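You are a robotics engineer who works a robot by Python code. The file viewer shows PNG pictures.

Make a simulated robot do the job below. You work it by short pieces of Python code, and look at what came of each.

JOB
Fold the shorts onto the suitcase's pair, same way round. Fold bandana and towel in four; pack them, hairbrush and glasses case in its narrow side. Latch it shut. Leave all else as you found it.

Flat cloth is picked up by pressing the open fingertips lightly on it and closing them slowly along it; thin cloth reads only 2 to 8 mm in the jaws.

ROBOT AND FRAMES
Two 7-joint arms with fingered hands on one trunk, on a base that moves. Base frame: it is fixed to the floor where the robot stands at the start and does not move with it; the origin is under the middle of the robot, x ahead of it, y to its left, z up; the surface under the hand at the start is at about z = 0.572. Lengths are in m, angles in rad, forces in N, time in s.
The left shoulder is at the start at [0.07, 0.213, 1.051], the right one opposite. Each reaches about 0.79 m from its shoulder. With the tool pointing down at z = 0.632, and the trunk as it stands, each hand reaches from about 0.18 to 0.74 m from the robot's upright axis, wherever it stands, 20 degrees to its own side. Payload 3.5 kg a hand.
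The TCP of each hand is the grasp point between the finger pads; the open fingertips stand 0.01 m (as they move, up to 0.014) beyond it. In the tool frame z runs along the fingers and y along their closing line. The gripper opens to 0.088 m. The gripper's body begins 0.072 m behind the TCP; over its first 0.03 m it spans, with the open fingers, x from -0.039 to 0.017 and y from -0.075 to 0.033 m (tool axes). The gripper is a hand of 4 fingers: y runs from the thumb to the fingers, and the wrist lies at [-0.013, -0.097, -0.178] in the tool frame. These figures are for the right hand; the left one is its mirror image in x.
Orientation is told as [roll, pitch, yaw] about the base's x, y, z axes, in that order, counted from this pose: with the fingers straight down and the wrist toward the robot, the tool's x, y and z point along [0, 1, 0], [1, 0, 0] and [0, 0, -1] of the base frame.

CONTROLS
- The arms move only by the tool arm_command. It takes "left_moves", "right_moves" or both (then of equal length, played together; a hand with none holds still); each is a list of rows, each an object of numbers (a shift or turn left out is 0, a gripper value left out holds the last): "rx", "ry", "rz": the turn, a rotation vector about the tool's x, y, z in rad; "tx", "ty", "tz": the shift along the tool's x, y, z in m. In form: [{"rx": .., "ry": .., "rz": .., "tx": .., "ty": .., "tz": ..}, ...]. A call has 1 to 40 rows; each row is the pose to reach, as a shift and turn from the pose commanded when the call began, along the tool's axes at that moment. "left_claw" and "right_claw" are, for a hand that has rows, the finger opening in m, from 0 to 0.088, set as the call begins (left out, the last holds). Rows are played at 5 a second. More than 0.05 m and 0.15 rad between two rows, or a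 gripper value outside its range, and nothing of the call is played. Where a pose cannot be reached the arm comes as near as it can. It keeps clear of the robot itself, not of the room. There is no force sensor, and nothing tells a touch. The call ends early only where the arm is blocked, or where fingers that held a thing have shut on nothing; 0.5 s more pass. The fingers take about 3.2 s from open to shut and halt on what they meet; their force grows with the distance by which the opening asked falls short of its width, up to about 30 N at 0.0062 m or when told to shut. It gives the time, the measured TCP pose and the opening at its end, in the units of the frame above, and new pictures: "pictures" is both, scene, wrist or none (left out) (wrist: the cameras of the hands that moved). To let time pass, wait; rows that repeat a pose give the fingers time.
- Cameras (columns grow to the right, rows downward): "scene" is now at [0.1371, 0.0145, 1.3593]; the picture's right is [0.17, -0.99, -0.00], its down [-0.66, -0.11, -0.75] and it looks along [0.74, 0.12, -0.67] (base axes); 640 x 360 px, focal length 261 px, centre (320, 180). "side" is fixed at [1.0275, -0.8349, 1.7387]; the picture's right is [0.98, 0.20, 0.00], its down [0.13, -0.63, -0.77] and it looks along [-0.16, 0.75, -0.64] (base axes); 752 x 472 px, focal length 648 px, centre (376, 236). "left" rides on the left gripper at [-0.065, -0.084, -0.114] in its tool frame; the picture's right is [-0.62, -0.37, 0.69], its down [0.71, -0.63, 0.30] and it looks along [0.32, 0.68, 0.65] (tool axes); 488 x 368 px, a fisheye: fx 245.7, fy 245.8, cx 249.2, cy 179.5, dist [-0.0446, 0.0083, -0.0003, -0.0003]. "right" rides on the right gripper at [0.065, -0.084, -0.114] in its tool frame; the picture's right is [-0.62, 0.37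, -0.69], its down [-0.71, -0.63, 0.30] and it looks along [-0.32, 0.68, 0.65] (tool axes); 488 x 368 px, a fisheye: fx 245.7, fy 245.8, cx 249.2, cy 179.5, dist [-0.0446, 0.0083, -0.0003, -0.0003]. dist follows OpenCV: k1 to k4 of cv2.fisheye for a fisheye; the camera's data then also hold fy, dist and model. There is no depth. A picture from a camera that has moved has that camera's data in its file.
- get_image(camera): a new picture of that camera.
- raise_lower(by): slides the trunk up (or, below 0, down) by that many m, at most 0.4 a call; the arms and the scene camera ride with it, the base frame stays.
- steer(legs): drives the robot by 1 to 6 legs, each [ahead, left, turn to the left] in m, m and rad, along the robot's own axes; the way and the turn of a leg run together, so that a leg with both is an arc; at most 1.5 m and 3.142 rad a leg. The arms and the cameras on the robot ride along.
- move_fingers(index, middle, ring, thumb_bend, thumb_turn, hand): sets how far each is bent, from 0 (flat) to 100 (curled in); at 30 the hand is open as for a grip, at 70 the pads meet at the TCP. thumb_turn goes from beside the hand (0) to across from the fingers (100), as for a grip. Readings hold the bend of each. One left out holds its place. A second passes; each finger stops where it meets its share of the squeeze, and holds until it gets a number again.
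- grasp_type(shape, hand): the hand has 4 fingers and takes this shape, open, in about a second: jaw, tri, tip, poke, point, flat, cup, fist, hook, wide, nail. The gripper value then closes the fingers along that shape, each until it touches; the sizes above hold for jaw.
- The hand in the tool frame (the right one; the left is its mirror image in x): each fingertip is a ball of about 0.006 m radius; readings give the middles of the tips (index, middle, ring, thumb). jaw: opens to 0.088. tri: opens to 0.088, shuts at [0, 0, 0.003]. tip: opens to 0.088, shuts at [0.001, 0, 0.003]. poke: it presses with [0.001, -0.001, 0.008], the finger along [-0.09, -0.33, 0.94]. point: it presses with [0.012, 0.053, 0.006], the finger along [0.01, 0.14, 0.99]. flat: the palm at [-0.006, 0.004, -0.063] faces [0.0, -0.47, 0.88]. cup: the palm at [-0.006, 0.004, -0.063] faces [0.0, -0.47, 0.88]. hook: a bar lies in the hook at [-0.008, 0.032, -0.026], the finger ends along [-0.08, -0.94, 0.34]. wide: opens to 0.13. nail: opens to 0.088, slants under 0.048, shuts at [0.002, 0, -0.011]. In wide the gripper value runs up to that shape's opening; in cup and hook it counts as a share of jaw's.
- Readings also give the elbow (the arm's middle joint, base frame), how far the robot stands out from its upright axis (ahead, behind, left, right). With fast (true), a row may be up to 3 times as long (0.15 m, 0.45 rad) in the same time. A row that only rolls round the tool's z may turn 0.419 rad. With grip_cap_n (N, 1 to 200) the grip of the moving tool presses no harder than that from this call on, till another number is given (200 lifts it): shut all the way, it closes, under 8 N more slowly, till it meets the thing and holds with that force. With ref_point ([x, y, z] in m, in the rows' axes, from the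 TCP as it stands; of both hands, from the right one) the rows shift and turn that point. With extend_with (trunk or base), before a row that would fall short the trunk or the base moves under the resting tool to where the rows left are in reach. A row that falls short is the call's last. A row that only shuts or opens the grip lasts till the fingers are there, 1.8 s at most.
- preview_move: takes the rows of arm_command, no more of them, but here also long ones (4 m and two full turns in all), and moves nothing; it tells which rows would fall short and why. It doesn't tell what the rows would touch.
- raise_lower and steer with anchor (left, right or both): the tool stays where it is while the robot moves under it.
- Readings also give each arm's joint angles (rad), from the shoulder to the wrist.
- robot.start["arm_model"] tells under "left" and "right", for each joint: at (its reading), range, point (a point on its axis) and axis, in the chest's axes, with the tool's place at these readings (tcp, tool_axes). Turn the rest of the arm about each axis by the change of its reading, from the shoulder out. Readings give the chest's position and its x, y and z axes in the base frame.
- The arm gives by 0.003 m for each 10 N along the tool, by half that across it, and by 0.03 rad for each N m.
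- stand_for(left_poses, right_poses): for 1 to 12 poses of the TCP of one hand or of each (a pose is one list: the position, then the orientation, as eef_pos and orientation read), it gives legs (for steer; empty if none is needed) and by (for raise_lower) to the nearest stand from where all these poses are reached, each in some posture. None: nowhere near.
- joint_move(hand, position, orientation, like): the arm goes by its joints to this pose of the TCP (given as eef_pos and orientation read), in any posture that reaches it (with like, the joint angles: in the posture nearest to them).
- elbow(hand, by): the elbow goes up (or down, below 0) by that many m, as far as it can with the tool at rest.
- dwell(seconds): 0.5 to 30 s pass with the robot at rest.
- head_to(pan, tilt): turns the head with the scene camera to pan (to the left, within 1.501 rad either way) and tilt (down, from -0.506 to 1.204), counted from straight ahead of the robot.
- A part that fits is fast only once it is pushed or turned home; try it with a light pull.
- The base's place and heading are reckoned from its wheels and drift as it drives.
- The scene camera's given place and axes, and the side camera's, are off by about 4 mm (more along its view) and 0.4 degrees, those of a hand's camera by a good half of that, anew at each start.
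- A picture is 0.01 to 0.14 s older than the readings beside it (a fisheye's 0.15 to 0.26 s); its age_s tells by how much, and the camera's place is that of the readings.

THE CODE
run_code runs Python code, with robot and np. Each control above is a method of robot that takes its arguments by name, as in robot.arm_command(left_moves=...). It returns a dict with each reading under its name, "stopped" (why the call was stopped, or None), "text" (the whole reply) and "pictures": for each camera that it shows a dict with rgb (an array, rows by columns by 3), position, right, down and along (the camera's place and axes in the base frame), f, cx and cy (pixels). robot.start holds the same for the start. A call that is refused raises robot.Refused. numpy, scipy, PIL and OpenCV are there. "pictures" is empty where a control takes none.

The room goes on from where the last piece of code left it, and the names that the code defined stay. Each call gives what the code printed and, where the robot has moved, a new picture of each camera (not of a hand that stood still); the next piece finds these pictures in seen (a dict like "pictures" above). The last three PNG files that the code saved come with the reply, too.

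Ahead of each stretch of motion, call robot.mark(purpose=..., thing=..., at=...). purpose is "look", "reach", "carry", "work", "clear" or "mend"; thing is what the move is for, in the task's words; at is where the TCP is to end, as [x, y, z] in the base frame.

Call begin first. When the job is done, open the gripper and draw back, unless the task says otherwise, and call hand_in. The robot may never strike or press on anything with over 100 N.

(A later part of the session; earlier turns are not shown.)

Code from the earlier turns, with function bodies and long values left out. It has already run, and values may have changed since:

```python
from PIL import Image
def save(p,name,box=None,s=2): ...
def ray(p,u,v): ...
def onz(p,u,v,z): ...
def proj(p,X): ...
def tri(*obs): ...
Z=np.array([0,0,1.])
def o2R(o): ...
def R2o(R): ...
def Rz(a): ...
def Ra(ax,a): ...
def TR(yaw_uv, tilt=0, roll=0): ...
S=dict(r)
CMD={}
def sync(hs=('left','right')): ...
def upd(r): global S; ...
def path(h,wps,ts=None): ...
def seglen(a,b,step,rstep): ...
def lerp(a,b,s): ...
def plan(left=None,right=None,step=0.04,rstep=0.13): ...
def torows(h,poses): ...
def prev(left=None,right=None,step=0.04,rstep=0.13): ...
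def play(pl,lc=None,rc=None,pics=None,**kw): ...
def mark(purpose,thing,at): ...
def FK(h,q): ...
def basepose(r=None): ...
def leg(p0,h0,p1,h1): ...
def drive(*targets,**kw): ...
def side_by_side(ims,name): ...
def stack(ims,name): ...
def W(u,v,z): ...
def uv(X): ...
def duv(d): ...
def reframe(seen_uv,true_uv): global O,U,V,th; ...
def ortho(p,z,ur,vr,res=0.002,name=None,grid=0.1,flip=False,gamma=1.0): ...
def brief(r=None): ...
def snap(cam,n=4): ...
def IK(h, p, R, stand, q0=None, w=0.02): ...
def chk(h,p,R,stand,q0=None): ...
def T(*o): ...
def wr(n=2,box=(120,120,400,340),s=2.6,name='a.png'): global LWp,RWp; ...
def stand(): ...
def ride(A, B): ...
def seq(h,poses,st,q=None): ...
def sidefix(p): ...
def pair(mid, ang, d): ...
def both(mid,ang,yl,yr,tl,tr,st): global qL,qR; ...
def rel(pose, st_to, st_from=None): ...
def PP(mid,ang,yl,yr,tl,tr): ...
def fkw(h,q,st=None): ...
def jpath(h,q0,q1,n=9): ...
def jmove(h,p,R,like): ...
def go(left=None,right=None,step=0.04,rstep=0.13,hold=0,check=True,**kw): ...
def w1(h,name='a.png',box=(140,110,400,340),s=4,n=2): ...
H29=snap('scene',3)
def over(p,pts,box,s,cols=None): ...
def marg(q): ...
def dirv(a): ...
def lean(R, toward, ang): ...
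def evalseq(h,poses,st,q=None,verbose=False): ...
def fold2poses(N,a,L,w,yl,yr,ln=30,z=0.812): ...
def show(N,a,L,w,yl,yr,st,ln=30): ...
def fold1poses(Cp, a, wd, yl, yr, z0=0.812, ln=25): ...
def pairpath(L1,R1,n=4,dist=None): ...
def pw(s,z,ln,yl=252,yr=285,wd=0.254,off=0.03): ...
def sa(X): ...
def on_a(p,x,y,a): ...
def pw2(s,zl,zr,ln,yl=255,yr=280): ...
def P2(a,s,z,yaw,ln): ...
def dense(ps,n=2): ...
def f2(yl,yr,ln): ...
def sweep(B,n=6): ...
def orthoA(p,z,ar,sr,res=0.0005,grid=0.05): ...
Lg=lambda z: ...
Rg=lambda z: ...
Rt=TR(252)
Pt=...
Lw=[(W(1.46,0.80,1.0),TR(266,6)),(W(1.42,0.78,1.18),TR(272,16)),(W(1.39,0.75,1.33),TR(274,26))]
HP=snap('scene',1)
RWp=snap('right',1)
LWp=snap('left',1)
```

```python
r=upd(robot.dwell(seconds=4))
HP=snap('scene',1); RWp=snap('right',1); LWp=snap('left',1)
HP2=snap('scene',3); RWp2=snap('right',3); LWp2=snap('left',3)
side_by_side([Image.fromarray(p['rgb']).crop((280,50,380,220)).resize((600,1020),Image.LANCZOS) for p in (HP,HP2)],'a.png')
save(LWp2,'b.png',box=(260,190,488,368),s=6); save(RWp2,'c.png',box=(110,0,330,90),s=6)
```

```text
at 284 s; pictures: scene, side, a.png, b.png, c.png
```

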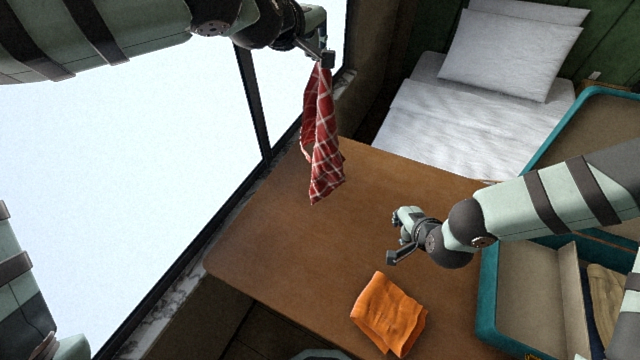

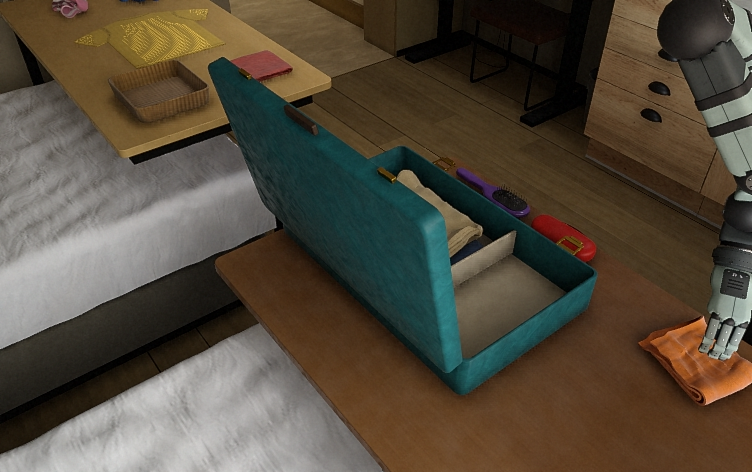

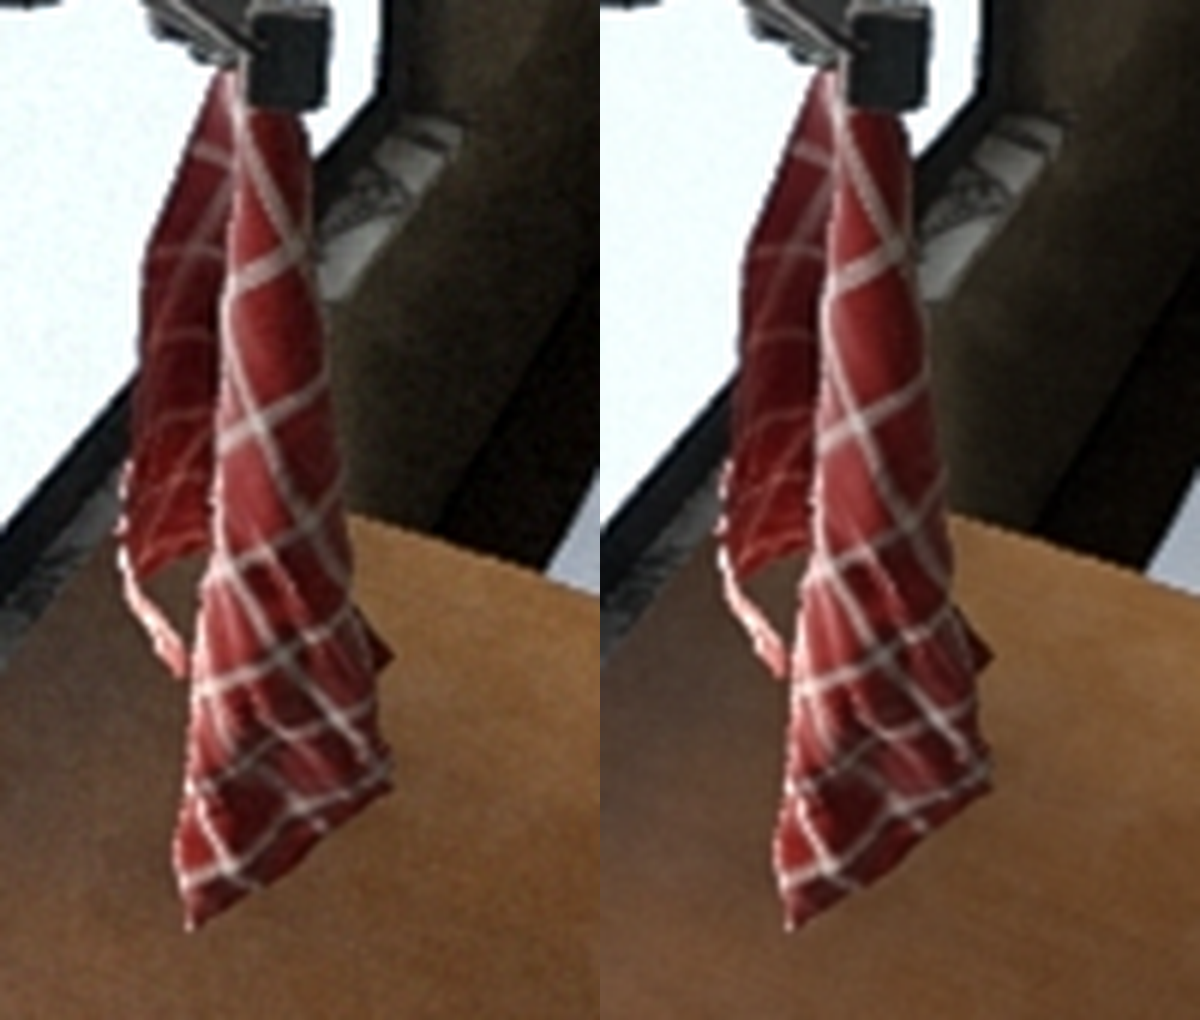

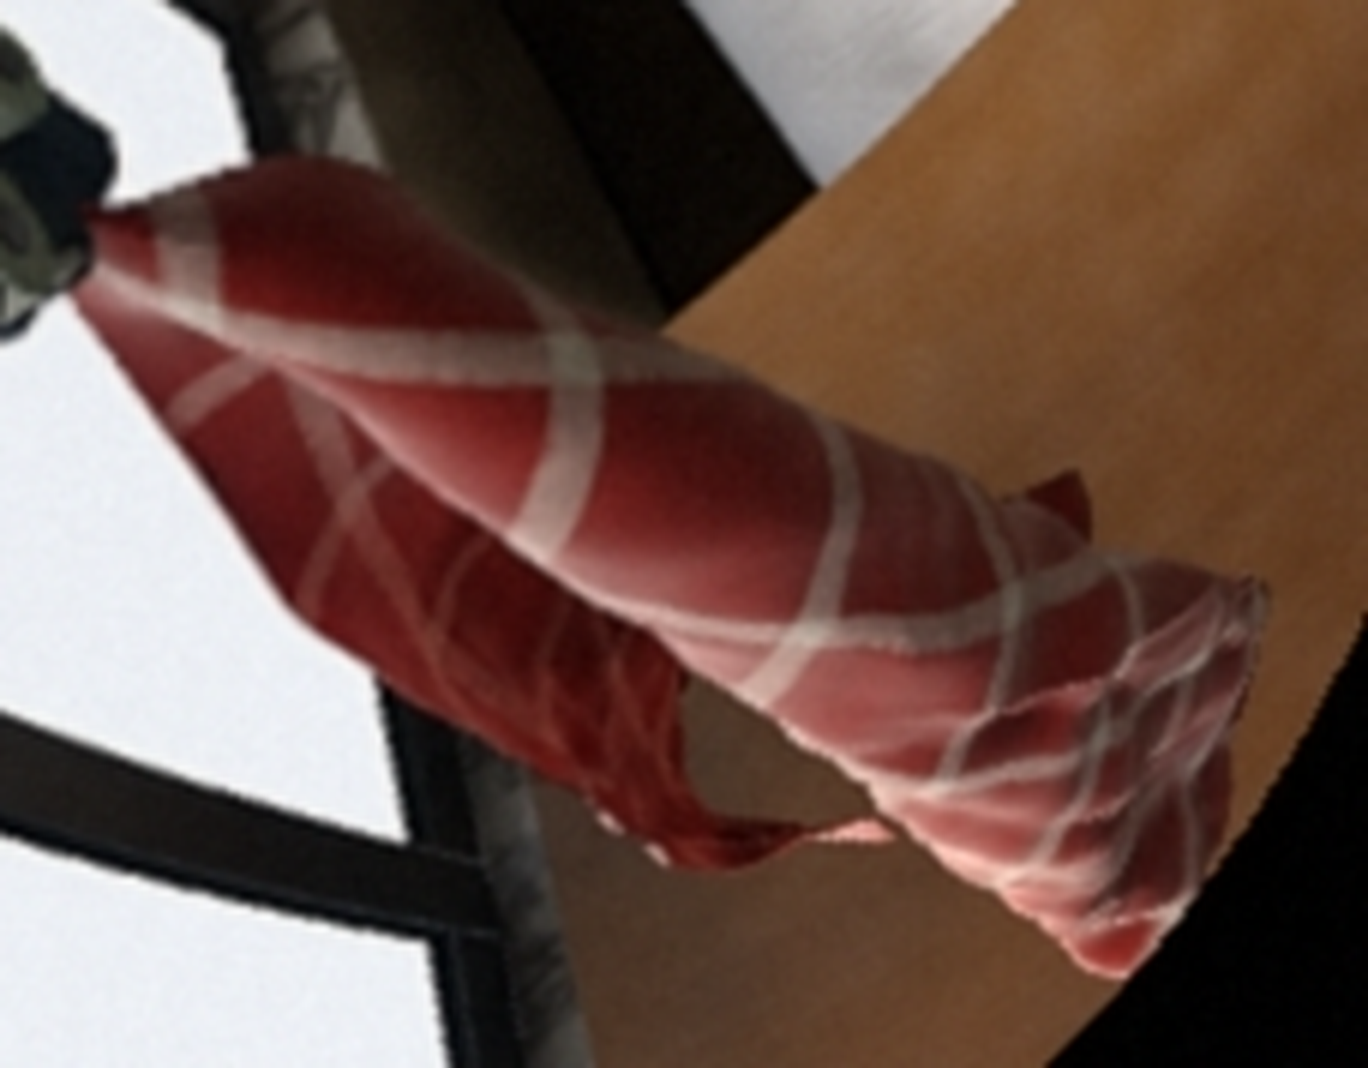

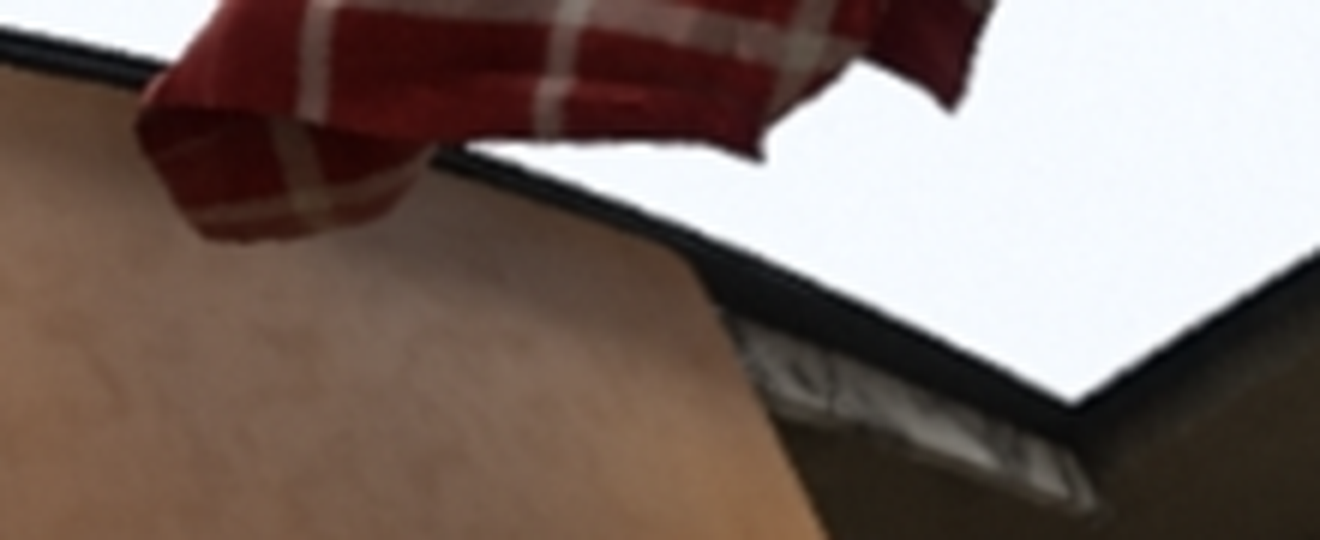

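```python
tcp=np.array(S['left_eef_pos'])
def TT(n,*o):
    x,e=T(*o); print(n,x.round(3),e,'dist',np.linalg.norm(W(*x)-tcp).round(3)); return W(*x)
P1=TT('P1',(HP2,345.8,159.5),(LWp2,439.7,268.3),(RWp2,269,18.7))
P2_=TT('P2',(HP2,345,181.3),(LWp2,470.3,287.5),(RWp2,237,26.7))
P3=TT('P3',(HP2,311.5,205),(RWp2,132.8,20.8))
TT('P3b',(HP2,311.5,205),(RWp2,145,40))
P4=TT('P4',(HP2,310,162.5),(LWp2,408.3,328.8))
print(proj(RWp2,P4[None]), uv(HP2['position']),uv(RWp2['position']),uv(LWp2['position']))
save((255*(RWp2['rgb']/255.)**0.6).astype('u1'),'c.png',box=(110,0,330,90),s=6)
```

```text
P1 [1.332 0.71  1.038] [0.0025 0.0021 0.0005] dist 0.301
P2 [1.308 0.765 1.02 ] [0.001 0.002 0.001] dist 0.322
P3 [1.375 0.828 0.947] [0.0001 0.0001] dist 0.392
P3b [1.385 0.799 0.912] [0.0089 0.0089] dist 0.421
P4 [1.412 0.766 1.043] [0.0018 0.0018] dist 0.288
[218.8364 -36.2652] [1.178  1.1711 1.5623] [1.1489 0.9424 1.0952] [1.319  0.871  1.3945]
at 284 s; pictures: c.png
```

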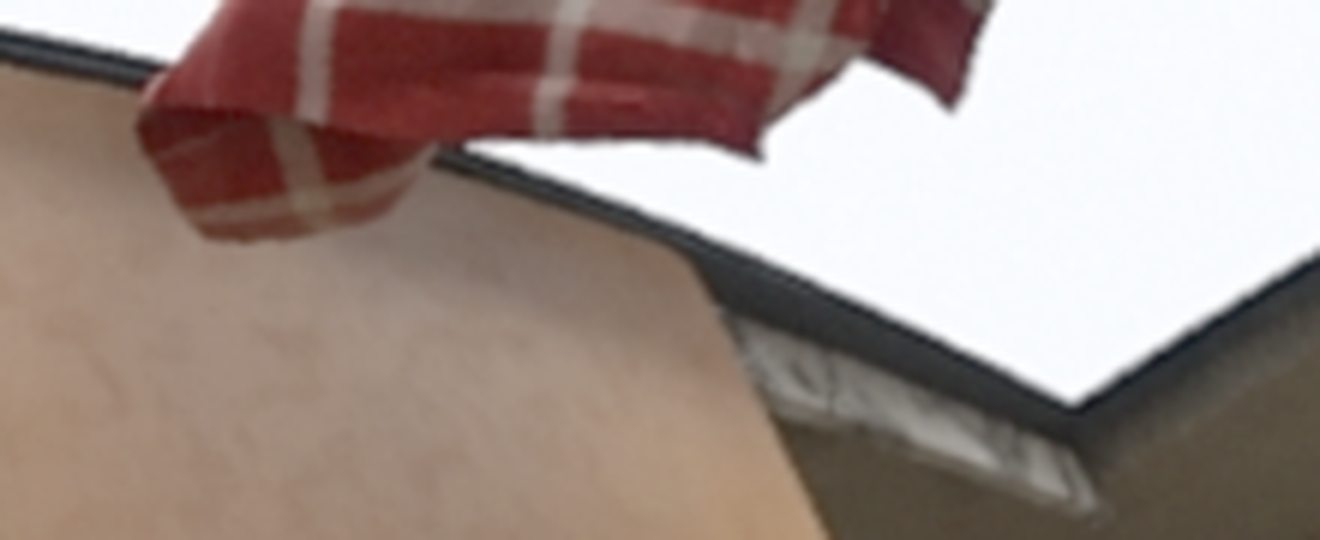

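```python
st=stand(); qr=S['right_joint angles']
for yaw in (295,310,325,340):
  for roll in (25,40):
    print(yaw,roll); q=seq('right',[(W(1.28,0.665,1.07),TR(yaw,0,roll)),(W(1.345,0.725,1.055),TR(yaw,0,roll))],st,qr)
# concave hem point, from the right wrist ray
o,dd=ray(RWp2,110+855/6,60/6)
pts=[o+dd*t for t in np.arange(0.22,0.33,0.02)]; print([uv(x).round(3) for x in pts])
side_by_side([over(HP2,pts,(280,110,380,220),7),over(LWp2,pts,(380,240,488,350),7)],'a.png')
```

```text
295 25
right [1.28  0.665 1.07 ] err 0.000 0.00 q [ 2.05  0.46  0.71  1.5   0.3  -0.05 -0.27] elb [0.95 0.86 1.38]
right [1.345 0.725 1.055] err 0.000 0.00 q [ 2.02  0.3   0.79  1.59  0.37  0.11 -0.11] elb [1.   0.86 1.38]
295 40
right [1.28  0.665 1.07 ] err 0.000 0.00 q [ 1.95  0.59  0.74  1.49  0.07 -0.11 -0.25] elb [0.92 0.85 1.34]
right [1.345 0.725 1.055] err 0.000 0.00 q [ 1.92  0.46  0.8   1.61  0.12  0.11 -0.15] elb [0.96 0.85 1.34]
310 25
right [1.28  0.665 1.07 ] err 0.000 0.00 q [ 2.01  0.46  0.68  1.36  0.16 -0.31 -0.48] elb [0.96 0.86 1.36]
right [1.345 0.725 1.055] err 0.000 0.00 q [ 1.99  0.33  0.75  1.48  0.21 -0.12 -0.37] elb [1.   0.86 1.37]
310 40
right [1.28  0.665 1.07 ] err 0.000 0.00 q [ 1.87  0.56  0.77  1.27  0.   -0.46 -0.42] elb [0.93 0.85 1.33]
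right [1.345 0.725 1.055] err 0.000 0.00 q [ 1.86  0.45  0.81  1.43  0.03 -0.22 -0.35] elb [0.96 0.85 1.33]
325 25
right [1.28  0.665 1.07 ] err 0.000 0.00 q [ 1.93  0.42  0.67  1.16  0.05 -0.6  -0.65] elb [0.97 0.85 1.35]
right [1.345 0.725 1.055] err 0.000 0.00 q [ 1.94  0.31  0.72  1.31  0.09 -0.39 -0.57] elb [1.   0.85 1.35]
325 40
right [1.28  0.665 1.07 ] err 0.000 0.00 q [ 1.75  0.46  0.83  0.96 -0.02 -0.83 -0.57] elb [0.96 0.84 1.3 ]
right [1.345 0.725 1.055] err 0.000 0.00 q [ 1.78  0.4   0.86  1.18  0.01 -0.58 -0.53] elb [0.98 0.84 1.31]
340 25
right [1.28  0.665 1.07 ] err 0.000 0.00 q [ 1.82  0.33  0.69  0.87 -0.02 -0.93 -0.8 ] elb [1.   0.85 1.32]
right [1.345 0.725 1.055] err 0.000 0.00 q [ 1.86  0.26  0.72  1.09  0.02 -0.7  -0.74] elb [1.02 0.85 1.33]
340 40
right [1.28  0.665 1.07 ] err 0.000 0.00 q [ 1.57  0.24  0.9   0.4   0.   -1.32 -0.74] elb [1.03 0.85 1.25]
right [1.345 0.725 1.055] err 0.000 0.00 q [ 1.67  0.27  0.91  0.83  0.04 -0.97 -0.71] elb [1.02 0.85 1.28]
[array([1.294, 0.784, 1.048]), array([1.307, 0.769, 1.044]), array([1.32 , 0.755, 1.04 ]), array([1.333, 0.74 , 1.036]), array([1.346, 0.726, 1.031]), array([1.359, 0.711, 1.027])]
at 284 s; pictures: a.png
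```

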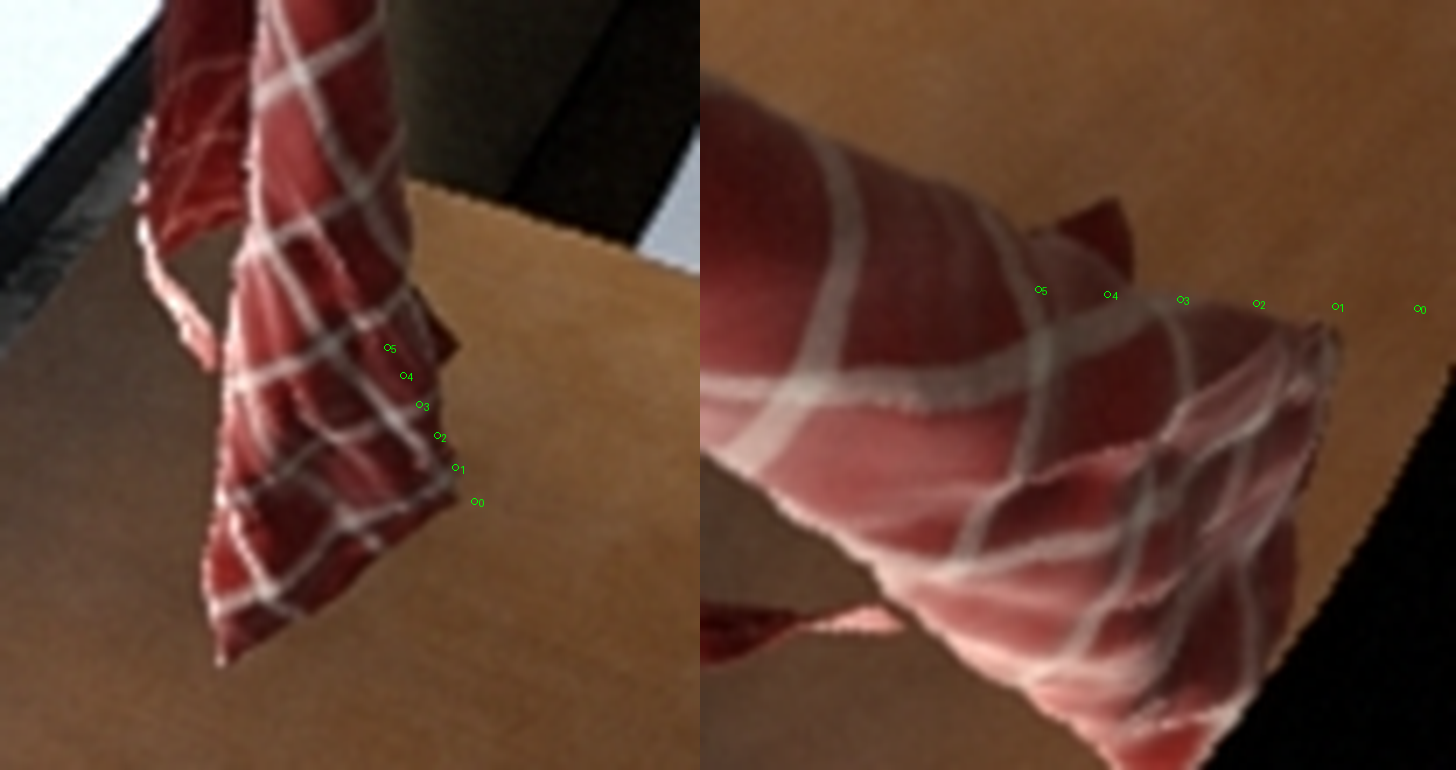

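```python
mark('reach','towel',W(1.345,0.722,1.055))
Rw=[(W(1.19,0.75,1.03),TR(300,3,16)),(W(1.265,0.683,1.062),TR(300,0,35))]
go(right=Rw,rc=0.05,step=0.035); brief()
HP=snap('scene',2); RWp=snap('right',2); LWp=snap('left',2)
save((255*(RWp['rgb']/255.)**0.7).astype('u1'),'a.png',box=(0,0,330,330),s=3.2)
side_by_side([Image.fromarray(HP['rgb']).crop((280,100,420,220)).resize((840,720),Image.LANCZOS),Image.fromarray(LWp['rgb']).crop((368,200,488,360)).resize((600,800),Image.LANCZOS)],'b.png')
```

```text
t 285.5 stopped None base [1.1239 1.2891] 293.6 chest z 1.2684
  left [1.391  0.7512 1.3306] err [1.  1.2 0.6] rot err 0.2 open 0.0 elb [1.5  1.18 1.49] q [2.491, 0.384, 1.077, 1.655, 0.744, 0.091, -0.518]
  right [1.2656 0.6827 1.0619] err [ 0.6 -0.3 -0.1] rot err 0.2 open 0.0493 elb [0.91 0.86 1.36] q [2.004, 0.599, 0.7, 1.548, 0.105, -0.134, -0.344]
at 286 s; pictures: scene, right, side, a.png, b.png
```

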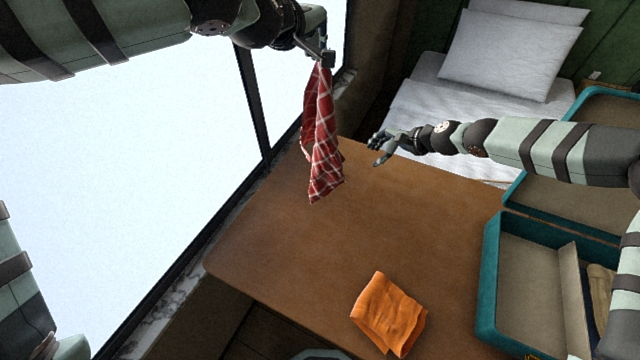

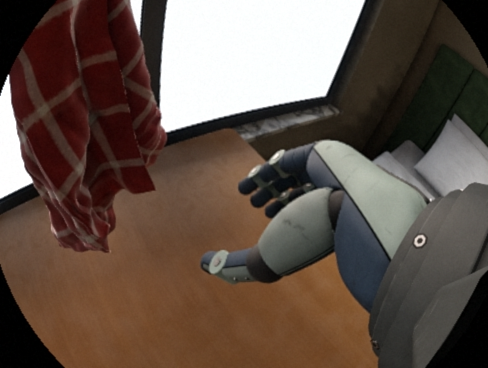

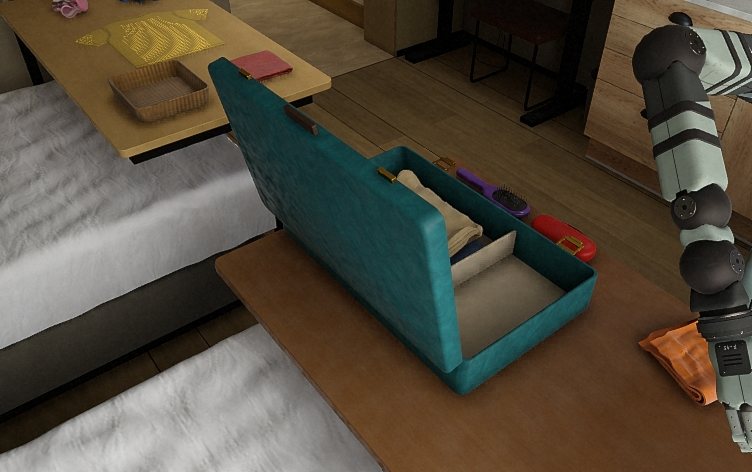

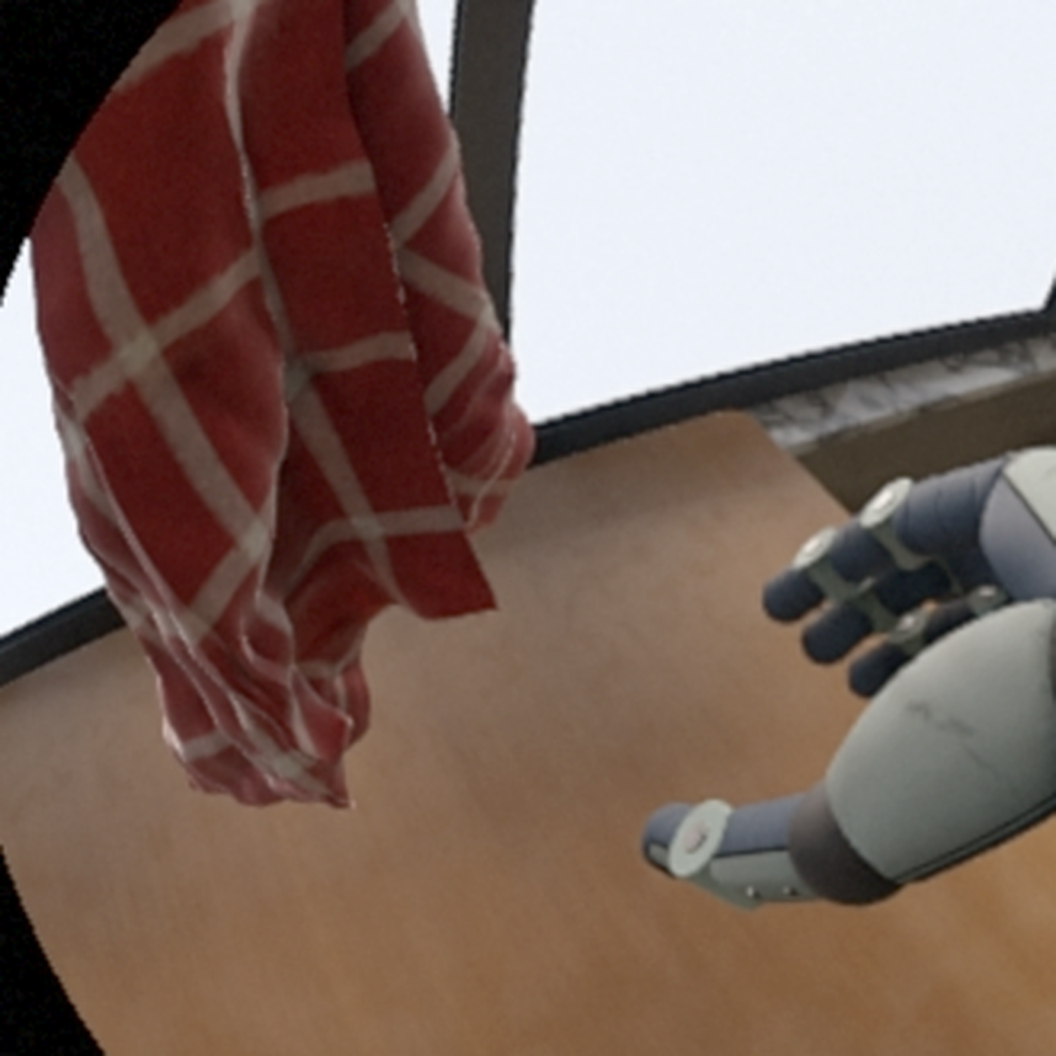

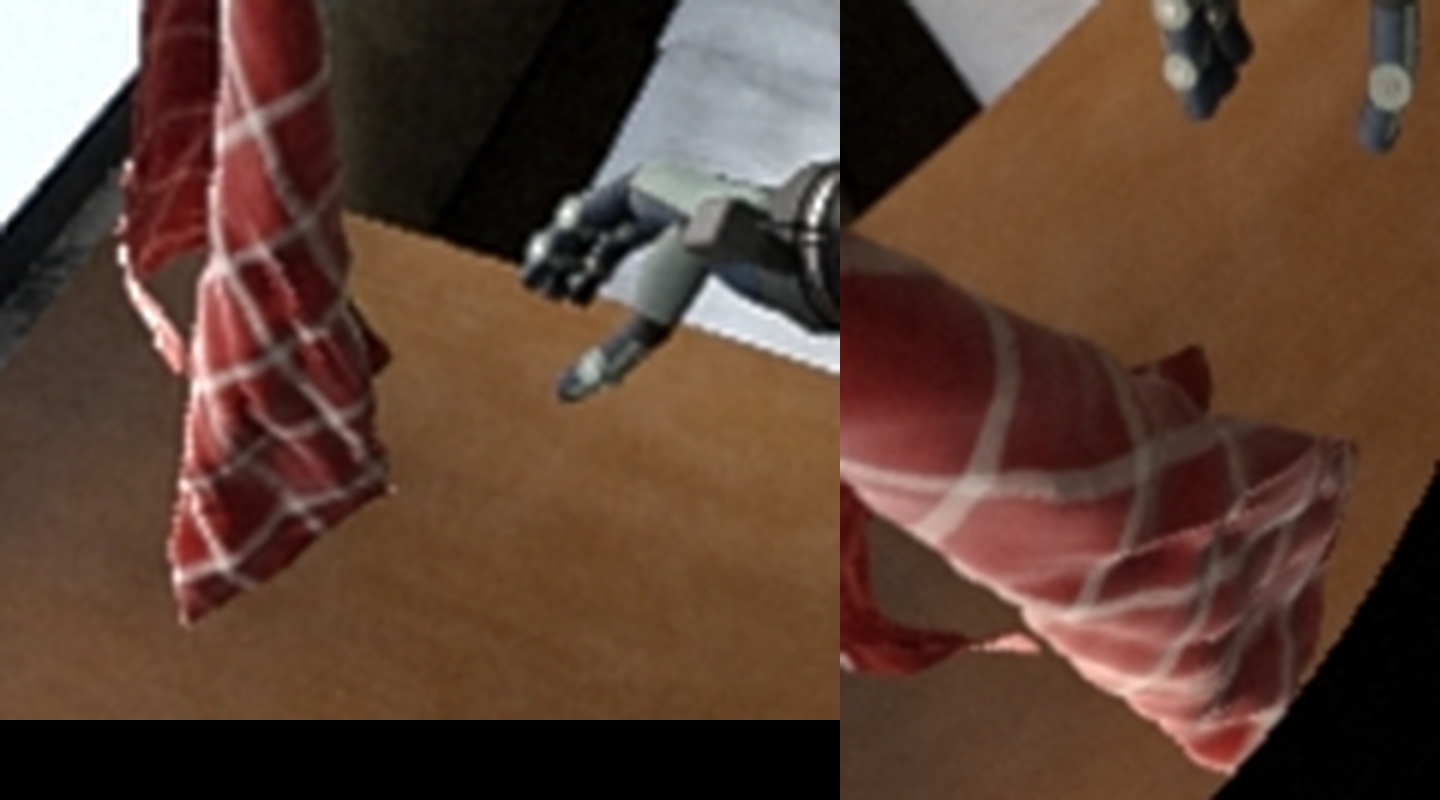

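```python
P1=TT('P1',(HP,280+390/6,100+355/6),(LWp,368+(1200-840)/5,200+345/5),(RWp,155.3,190))
P1b=TT('P1b',(LWp,368+(1200-840)/5,200+345/5),(RWp,155.3,190))
print('cam',uv(RWp['position']))
def onsph(p,x,y,c,r):
    o,d=ray(p,x,y); b=(c-o)@d; h2=r*r-(np.linalg.norm(c-o)**2-b*b)
    return [uv(o+d*(b+s*np.sqrt(max(h2,0)))).round(3) for s in (-1,1)],np.sqrt(max(np.linalg.norm(c-o)**2-b*b,0)).round(4)
print('hem stripe',onsph(RWp,402/3.2,602/3.2,P1,0.027))
print('edge stripe1',onsph(RWp,460/3.2,517/3.2,P1,0.025))
print('edge stripe2',onsph(RWp,413/3.2,346/3.2,P1,0.072))
print('cross',onsph(RWp,367/3.2,523/3.2,P1,0.037))
for z in (1.03,1.035,1.04): print(z,uv(onz(RWp,402/3.2,602/3.2,z)),uv(onz(RWp2,252.5,10,z)))
```

```text
P1 [1.332 0.711 1.039] [0.0022 0.0018 0.0014] dist 0.3
P1b [1.333 0.711 1.035] [0.0001 0.0001] dist 0.304
cam [1.2128 0.7493 1.1915]
hem stripe ([array([1.332, 0.735, 1.052]), array([1.348, 0.733, 1.034])], np.float64(0.0242))
edge stripe1 ([array([1.342, 0.715, 1.062]), array([1.355, 0.711, 1.048])], np.float64(0.0229))
edge stripe2 ([array([1.343, 0.721, 1.109]), array([1.392, 0.711, 1.079])], np.float64(0.0658))
cross ([array([1.353, 0.736, 1.059]), array([1.353, 0.736, 1.059])], np.float64(0.0384))
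1.03 [1.351  0.7325 1.03  ] [1.3502 0.7216 1.03  ]
1.035 [1.3467 0.733  1.035 ] [1.3348 0.7385 1.035 ]
1.04 [1.3424 0.7335 1.04  ] [1.3193 0.7555 1.04  ]
at 286 s; pictures: none, as the robot has not moved
```

```python
Rq=TR(315,0,36); Pq=W(1.346,0.727,1.056)
Rw=[(Pq-dirv(52)*0.05+Z*0.004,TR(313,0,36)),(Pq,Rq)]
seq('right',Rw,stand())
mark('reach','towel',Pq)
go(right=Rw,rc=0.042,step=0.022); brief()
RWp=snap('right',2); LWp=snap('left',2)
save((255*(RWp['rgb']/255.)**0.7).astype('u1'),'a.png',box=(80,60,360,340),s=3.6)
save(LWp,'b.png',box=(368,200,488,360),s=5)
```

```text
right [1.315 0.688 1.06 ] err 0.000 0.00 q [ 1.88  0.45  0.74  1.29  0.02 -0.39 -0.42] elb [0.96 0.85 1.33]
right [1.346 0.727 1.056] err 0.000 0.00 q [ 1.9   0.4   0.76  1.39  0.03 -0.29 -0.4 ] elb [0.98 0.85 1.34]
t 287.2 stopped None base [1.1239 1.2891] 293.6 chest z 1.2681
  left [1.3922 0.7508 1.3303] err [2.2 0.8 0.3] rot err 0.2 open 0.0 elb [1.5  1.18 1.48] q [2.491, 0.384, 1.077, 1.653, 0.744, 0.089, -0.52]
  right [1.3471 0.7265 1.0555] err [ 1.1 -0.5 -0.5] rot err 0.4 open 0.0418 elb [0.98 0.85 1.34] q [1.89, 0.405, 0.791, 1.375, 0.052, -0.298, -0.415]
at 287 s; pictures: scene, right, side, a.png, b.png
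```

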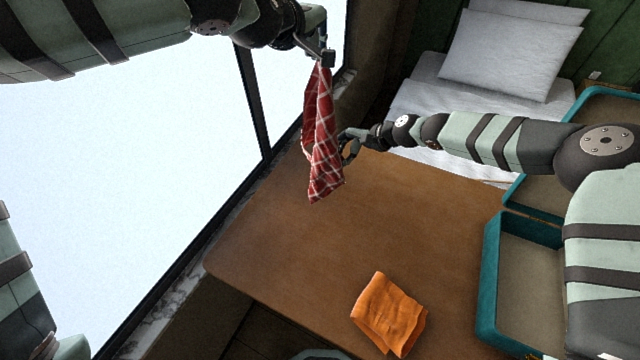

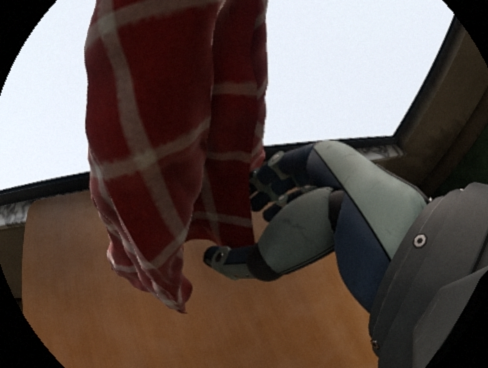

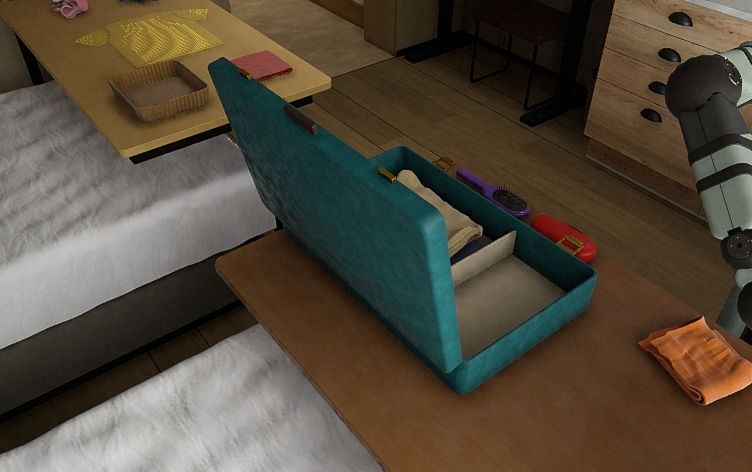

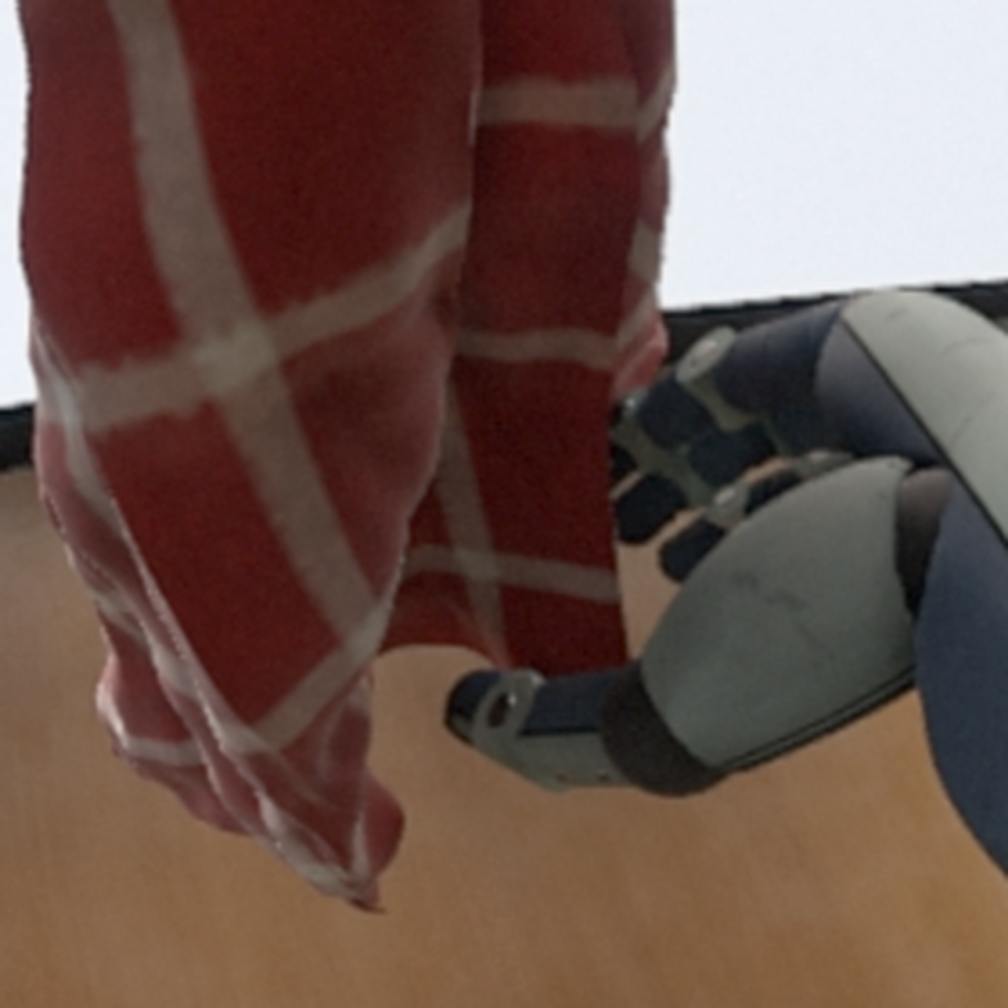

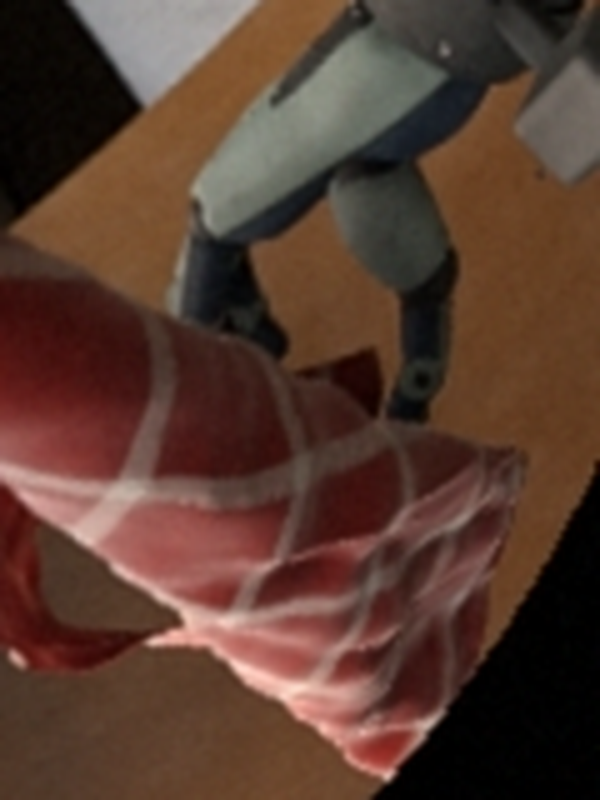

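```python
go(right=[(Pq,Rq)],rc=0,hold=6); brief()
print('span',np.linalg.norm(CMD['left'][0]-CMD['right'][0]))
RWp=snap('right',2); HP=snap('scene',4)
side_by_side([Image.fromarray((255*(RWp['rgb']/255.)**0.7).astype('u1')).crop((80,60,360,340)).resize((700,700),Image.LANCZOS),ortho(HP,0.80,(0.8,1.7),(0.5,1.15),0.001,None)],'a.png')
side_by_side([Image.fromarray(p['rgb']).crop((180,20,400,300)).resize((770,980),Image.LANCZOS) for p in (H29,HP)],'b.png')
print(uv(H29['position']))
```

```text
t 291.4 stopped None base [1.1239 1.2891] 293.6 chest z 1.2681
  left [1.3918 0.7509 1.3303] err [1.8 0.9 0.3] rot err 0.2 open 0.0 elb [1.5  1.18 1.48] q [2.491, 0.384, 1.077, 1.653, 0.744, 0.089, -0.52]
  right [1.3463 0.7274 1.0559] err [ 0.3  0.4 -0.1] rot err 0.4 open 0.0 elb [0.97 0.85 1.34] q [1.892, 0.407, 0.791, 1.381, 0.051, -0.297, -0.415]
span 0.27846184657866496
[1.172  1.2564 1.5585]
at 292 s; pictures: scene, right, side, a.png, b.png
```

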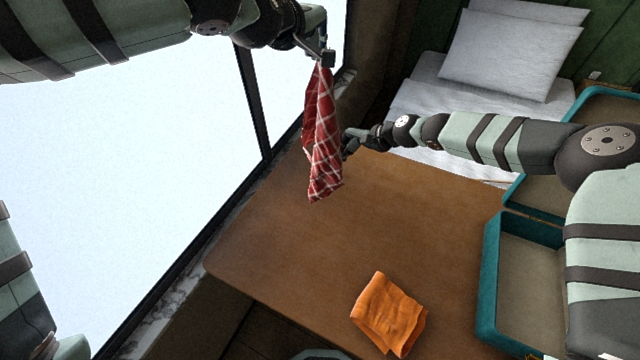

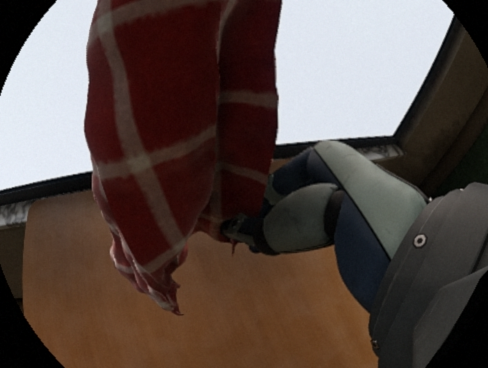

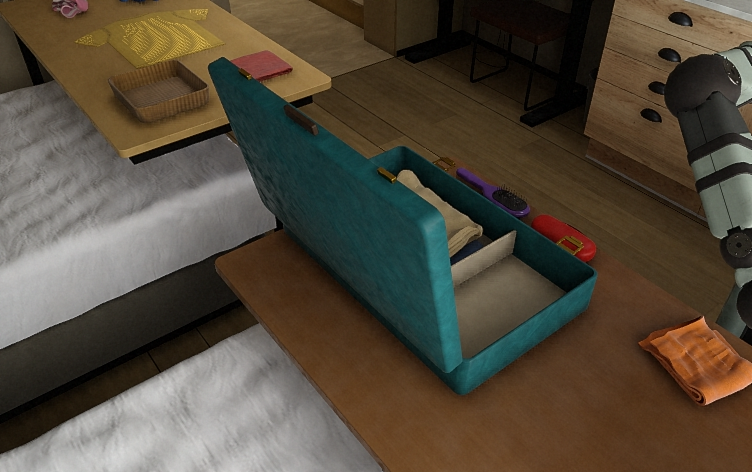

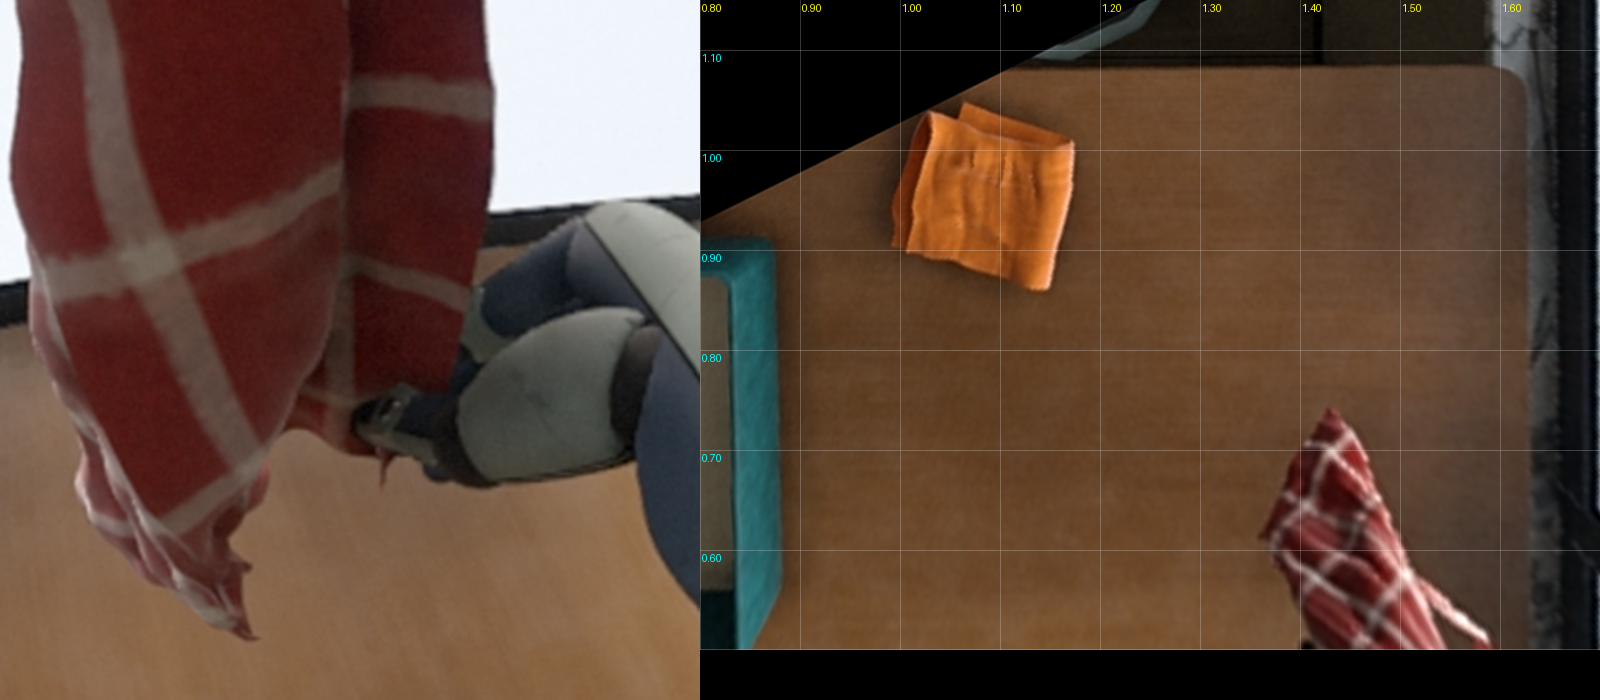

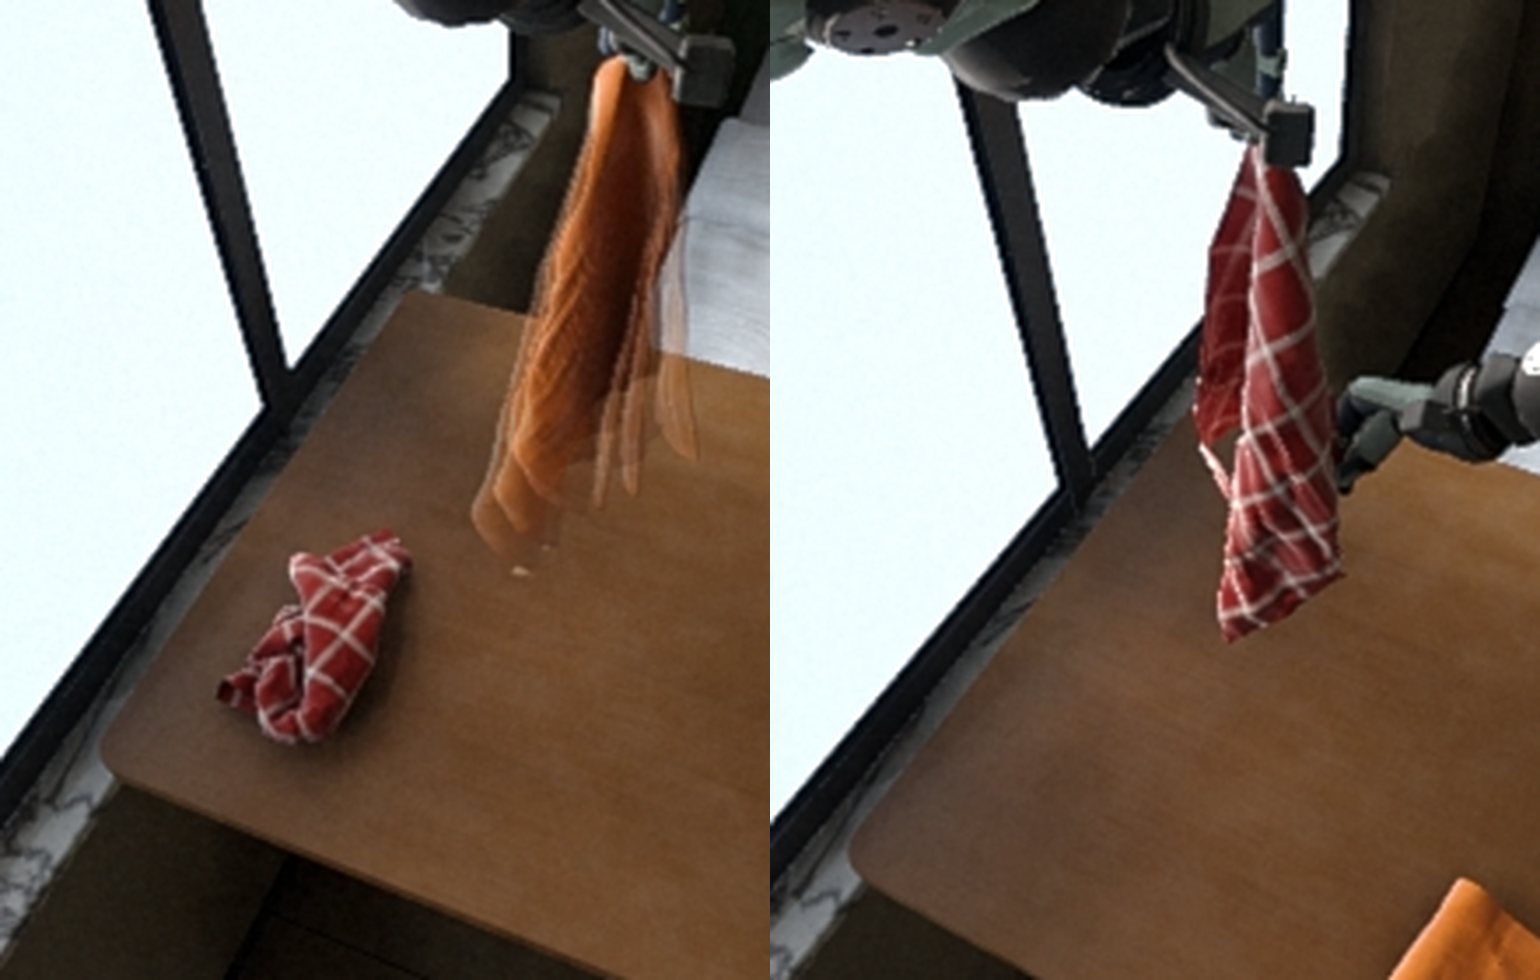

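```python
print('window corner',T((HP,343.4,65.7),(RWp2,288.7,67.5),(H29,180+512/3.5,20+78/3.5)))
print('sill corner',T((HP,180+(1388-770)/3.5,20+180/3.5),(RWp2,110+1100/6,510/6)))
def f1(Cq,a,yl,yr,wd=0.275):
    A=dirv(a); B=dirv(a+90); L=[];R=[]
    for s,z,ln,dy in ((-0.07,1.11,16,0),(0.02,1.04,6,3),(0.12,0.96,-3,7),(0.225,0.885,-10,12),(0.115,0.897,-15,6),(0.03,0.825,-22,0)):
        b=W(Cq[0],Cq[1],z)+A*0.02+B*s
        L.append((b+A*wd,lean(TR(yl+dy*0.5),a-90,ln))); R.append((b,lean(TR(yr+dy*1.3),a-90,ln)))
    return L,R
for Cq,a in (((1.215,0.86),355),((1.21,0.83),345),((1.22,0.88),365)):
  for st in ((1.2,1.33,288,1.268),(1.17,1.3,293,1.268),(1.124,1.289,293.6,1.268),(1.22,1.37,285,1.22)):
    L,R=f1(Cq,a,280,295)
    l=evalseq('left',L,st); r=evalseq('right',R,st)
    print(Cq,a,st,'L %.2f %.3f R %.2f %.3f'%(l[0],l[1],r[0],r[1]),'elb',l[2][:,0].round(2))
```

```text
window corner (array([ 1.73  , -0.2512,  0.7467]), array([0.0018, 0.0043, 0.0034]))
sill corner (array([ 1.6567, -0.3072,  0.6999]), array([0.0027, 0.0027]))
(1.215, 0.86) 355 (1.2, 1.33, 288, 1.268) L 0.21 0.000 R 0.07 0.000 elb [1.6  1.62 1.64 1.66 1.61 1.54]
(1.215, 0.86) 355 (1.17, 1.3, 293, 1.268) L 0.22 0.000 R 0.02 0.000 elb [1.59 1.61 1.63 1.66 1.6  1.54]
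(1.215, 0.86) 355 (1.124, 1.289, 293.6, 1.268) L 0.29 0.000 R 0.02 0.000 elb [1.56 1.58 1.61 1.63 1.58 1.51]
(1.215, 0.86) 355 (1.22, 1.37, 285, 1.22) L 0.17 0.000 R 0.03 0.000 elb [1.59 1.61 1.63 1.65 1.61 1.54]
(1.21, 0.83) 345 (1.2, 1.33, 288, 1.268) L 0.24 0.000 R 0.20 0.000 elb [1.55 1.58 1.61 1.63 1.57 1.46]
(1.21, 0.83) 345 (1.17, 1.3, 293, 1.268) L 0.24 0.000 R 0.14 0.000 elb [1.54 1.57 1.6  1.62 1.56 1.45]
(1.21, 0.83) 345 (1.124, 1.289, 293.6, 1.268) L 0.33 0.000 R 0.07 0.000 elb [1.52 1.55 1.57 1.6  1.54 1.43]
(1.21, 0.83) 345 (1.22, 1.37, 285, 1.22) L 0.20 0.000 R 0.19 0.000 elb [1.53 1.57 1.6  1.63 1.56 1.46]
(1.22, 0.88) 365 (1.2, 1.33, 288, 1.268) L 0.02 0.004 R 0.02 0.010 elb [1.63 1.64 1.65 1.69 1.66 1.61]
(1.22, 0.88) 365 (1.17, 1.3, 293, 1.268) L 0.02 0.000 R 0.02 0.019 elb [1.62 1.63 1.65 1.68 1.64 1.59]
(1.22, 0.88) 365 (1.124, 1.289, 293.6, 1.268) L 0.08 0.000 R 0.02 0.011 elb [1.59 1.61 1.63 1.64 1.61 1.56]
(1.22, 0.88) 365 (1.22, 1.37, 285, 1.22) L 0.02 0.023 R 0.02 0.026 elb [1.63 1.64 1.64 1.7  1.69 1.64]
at 292 s; pictures: none, as the robot has not moved
```

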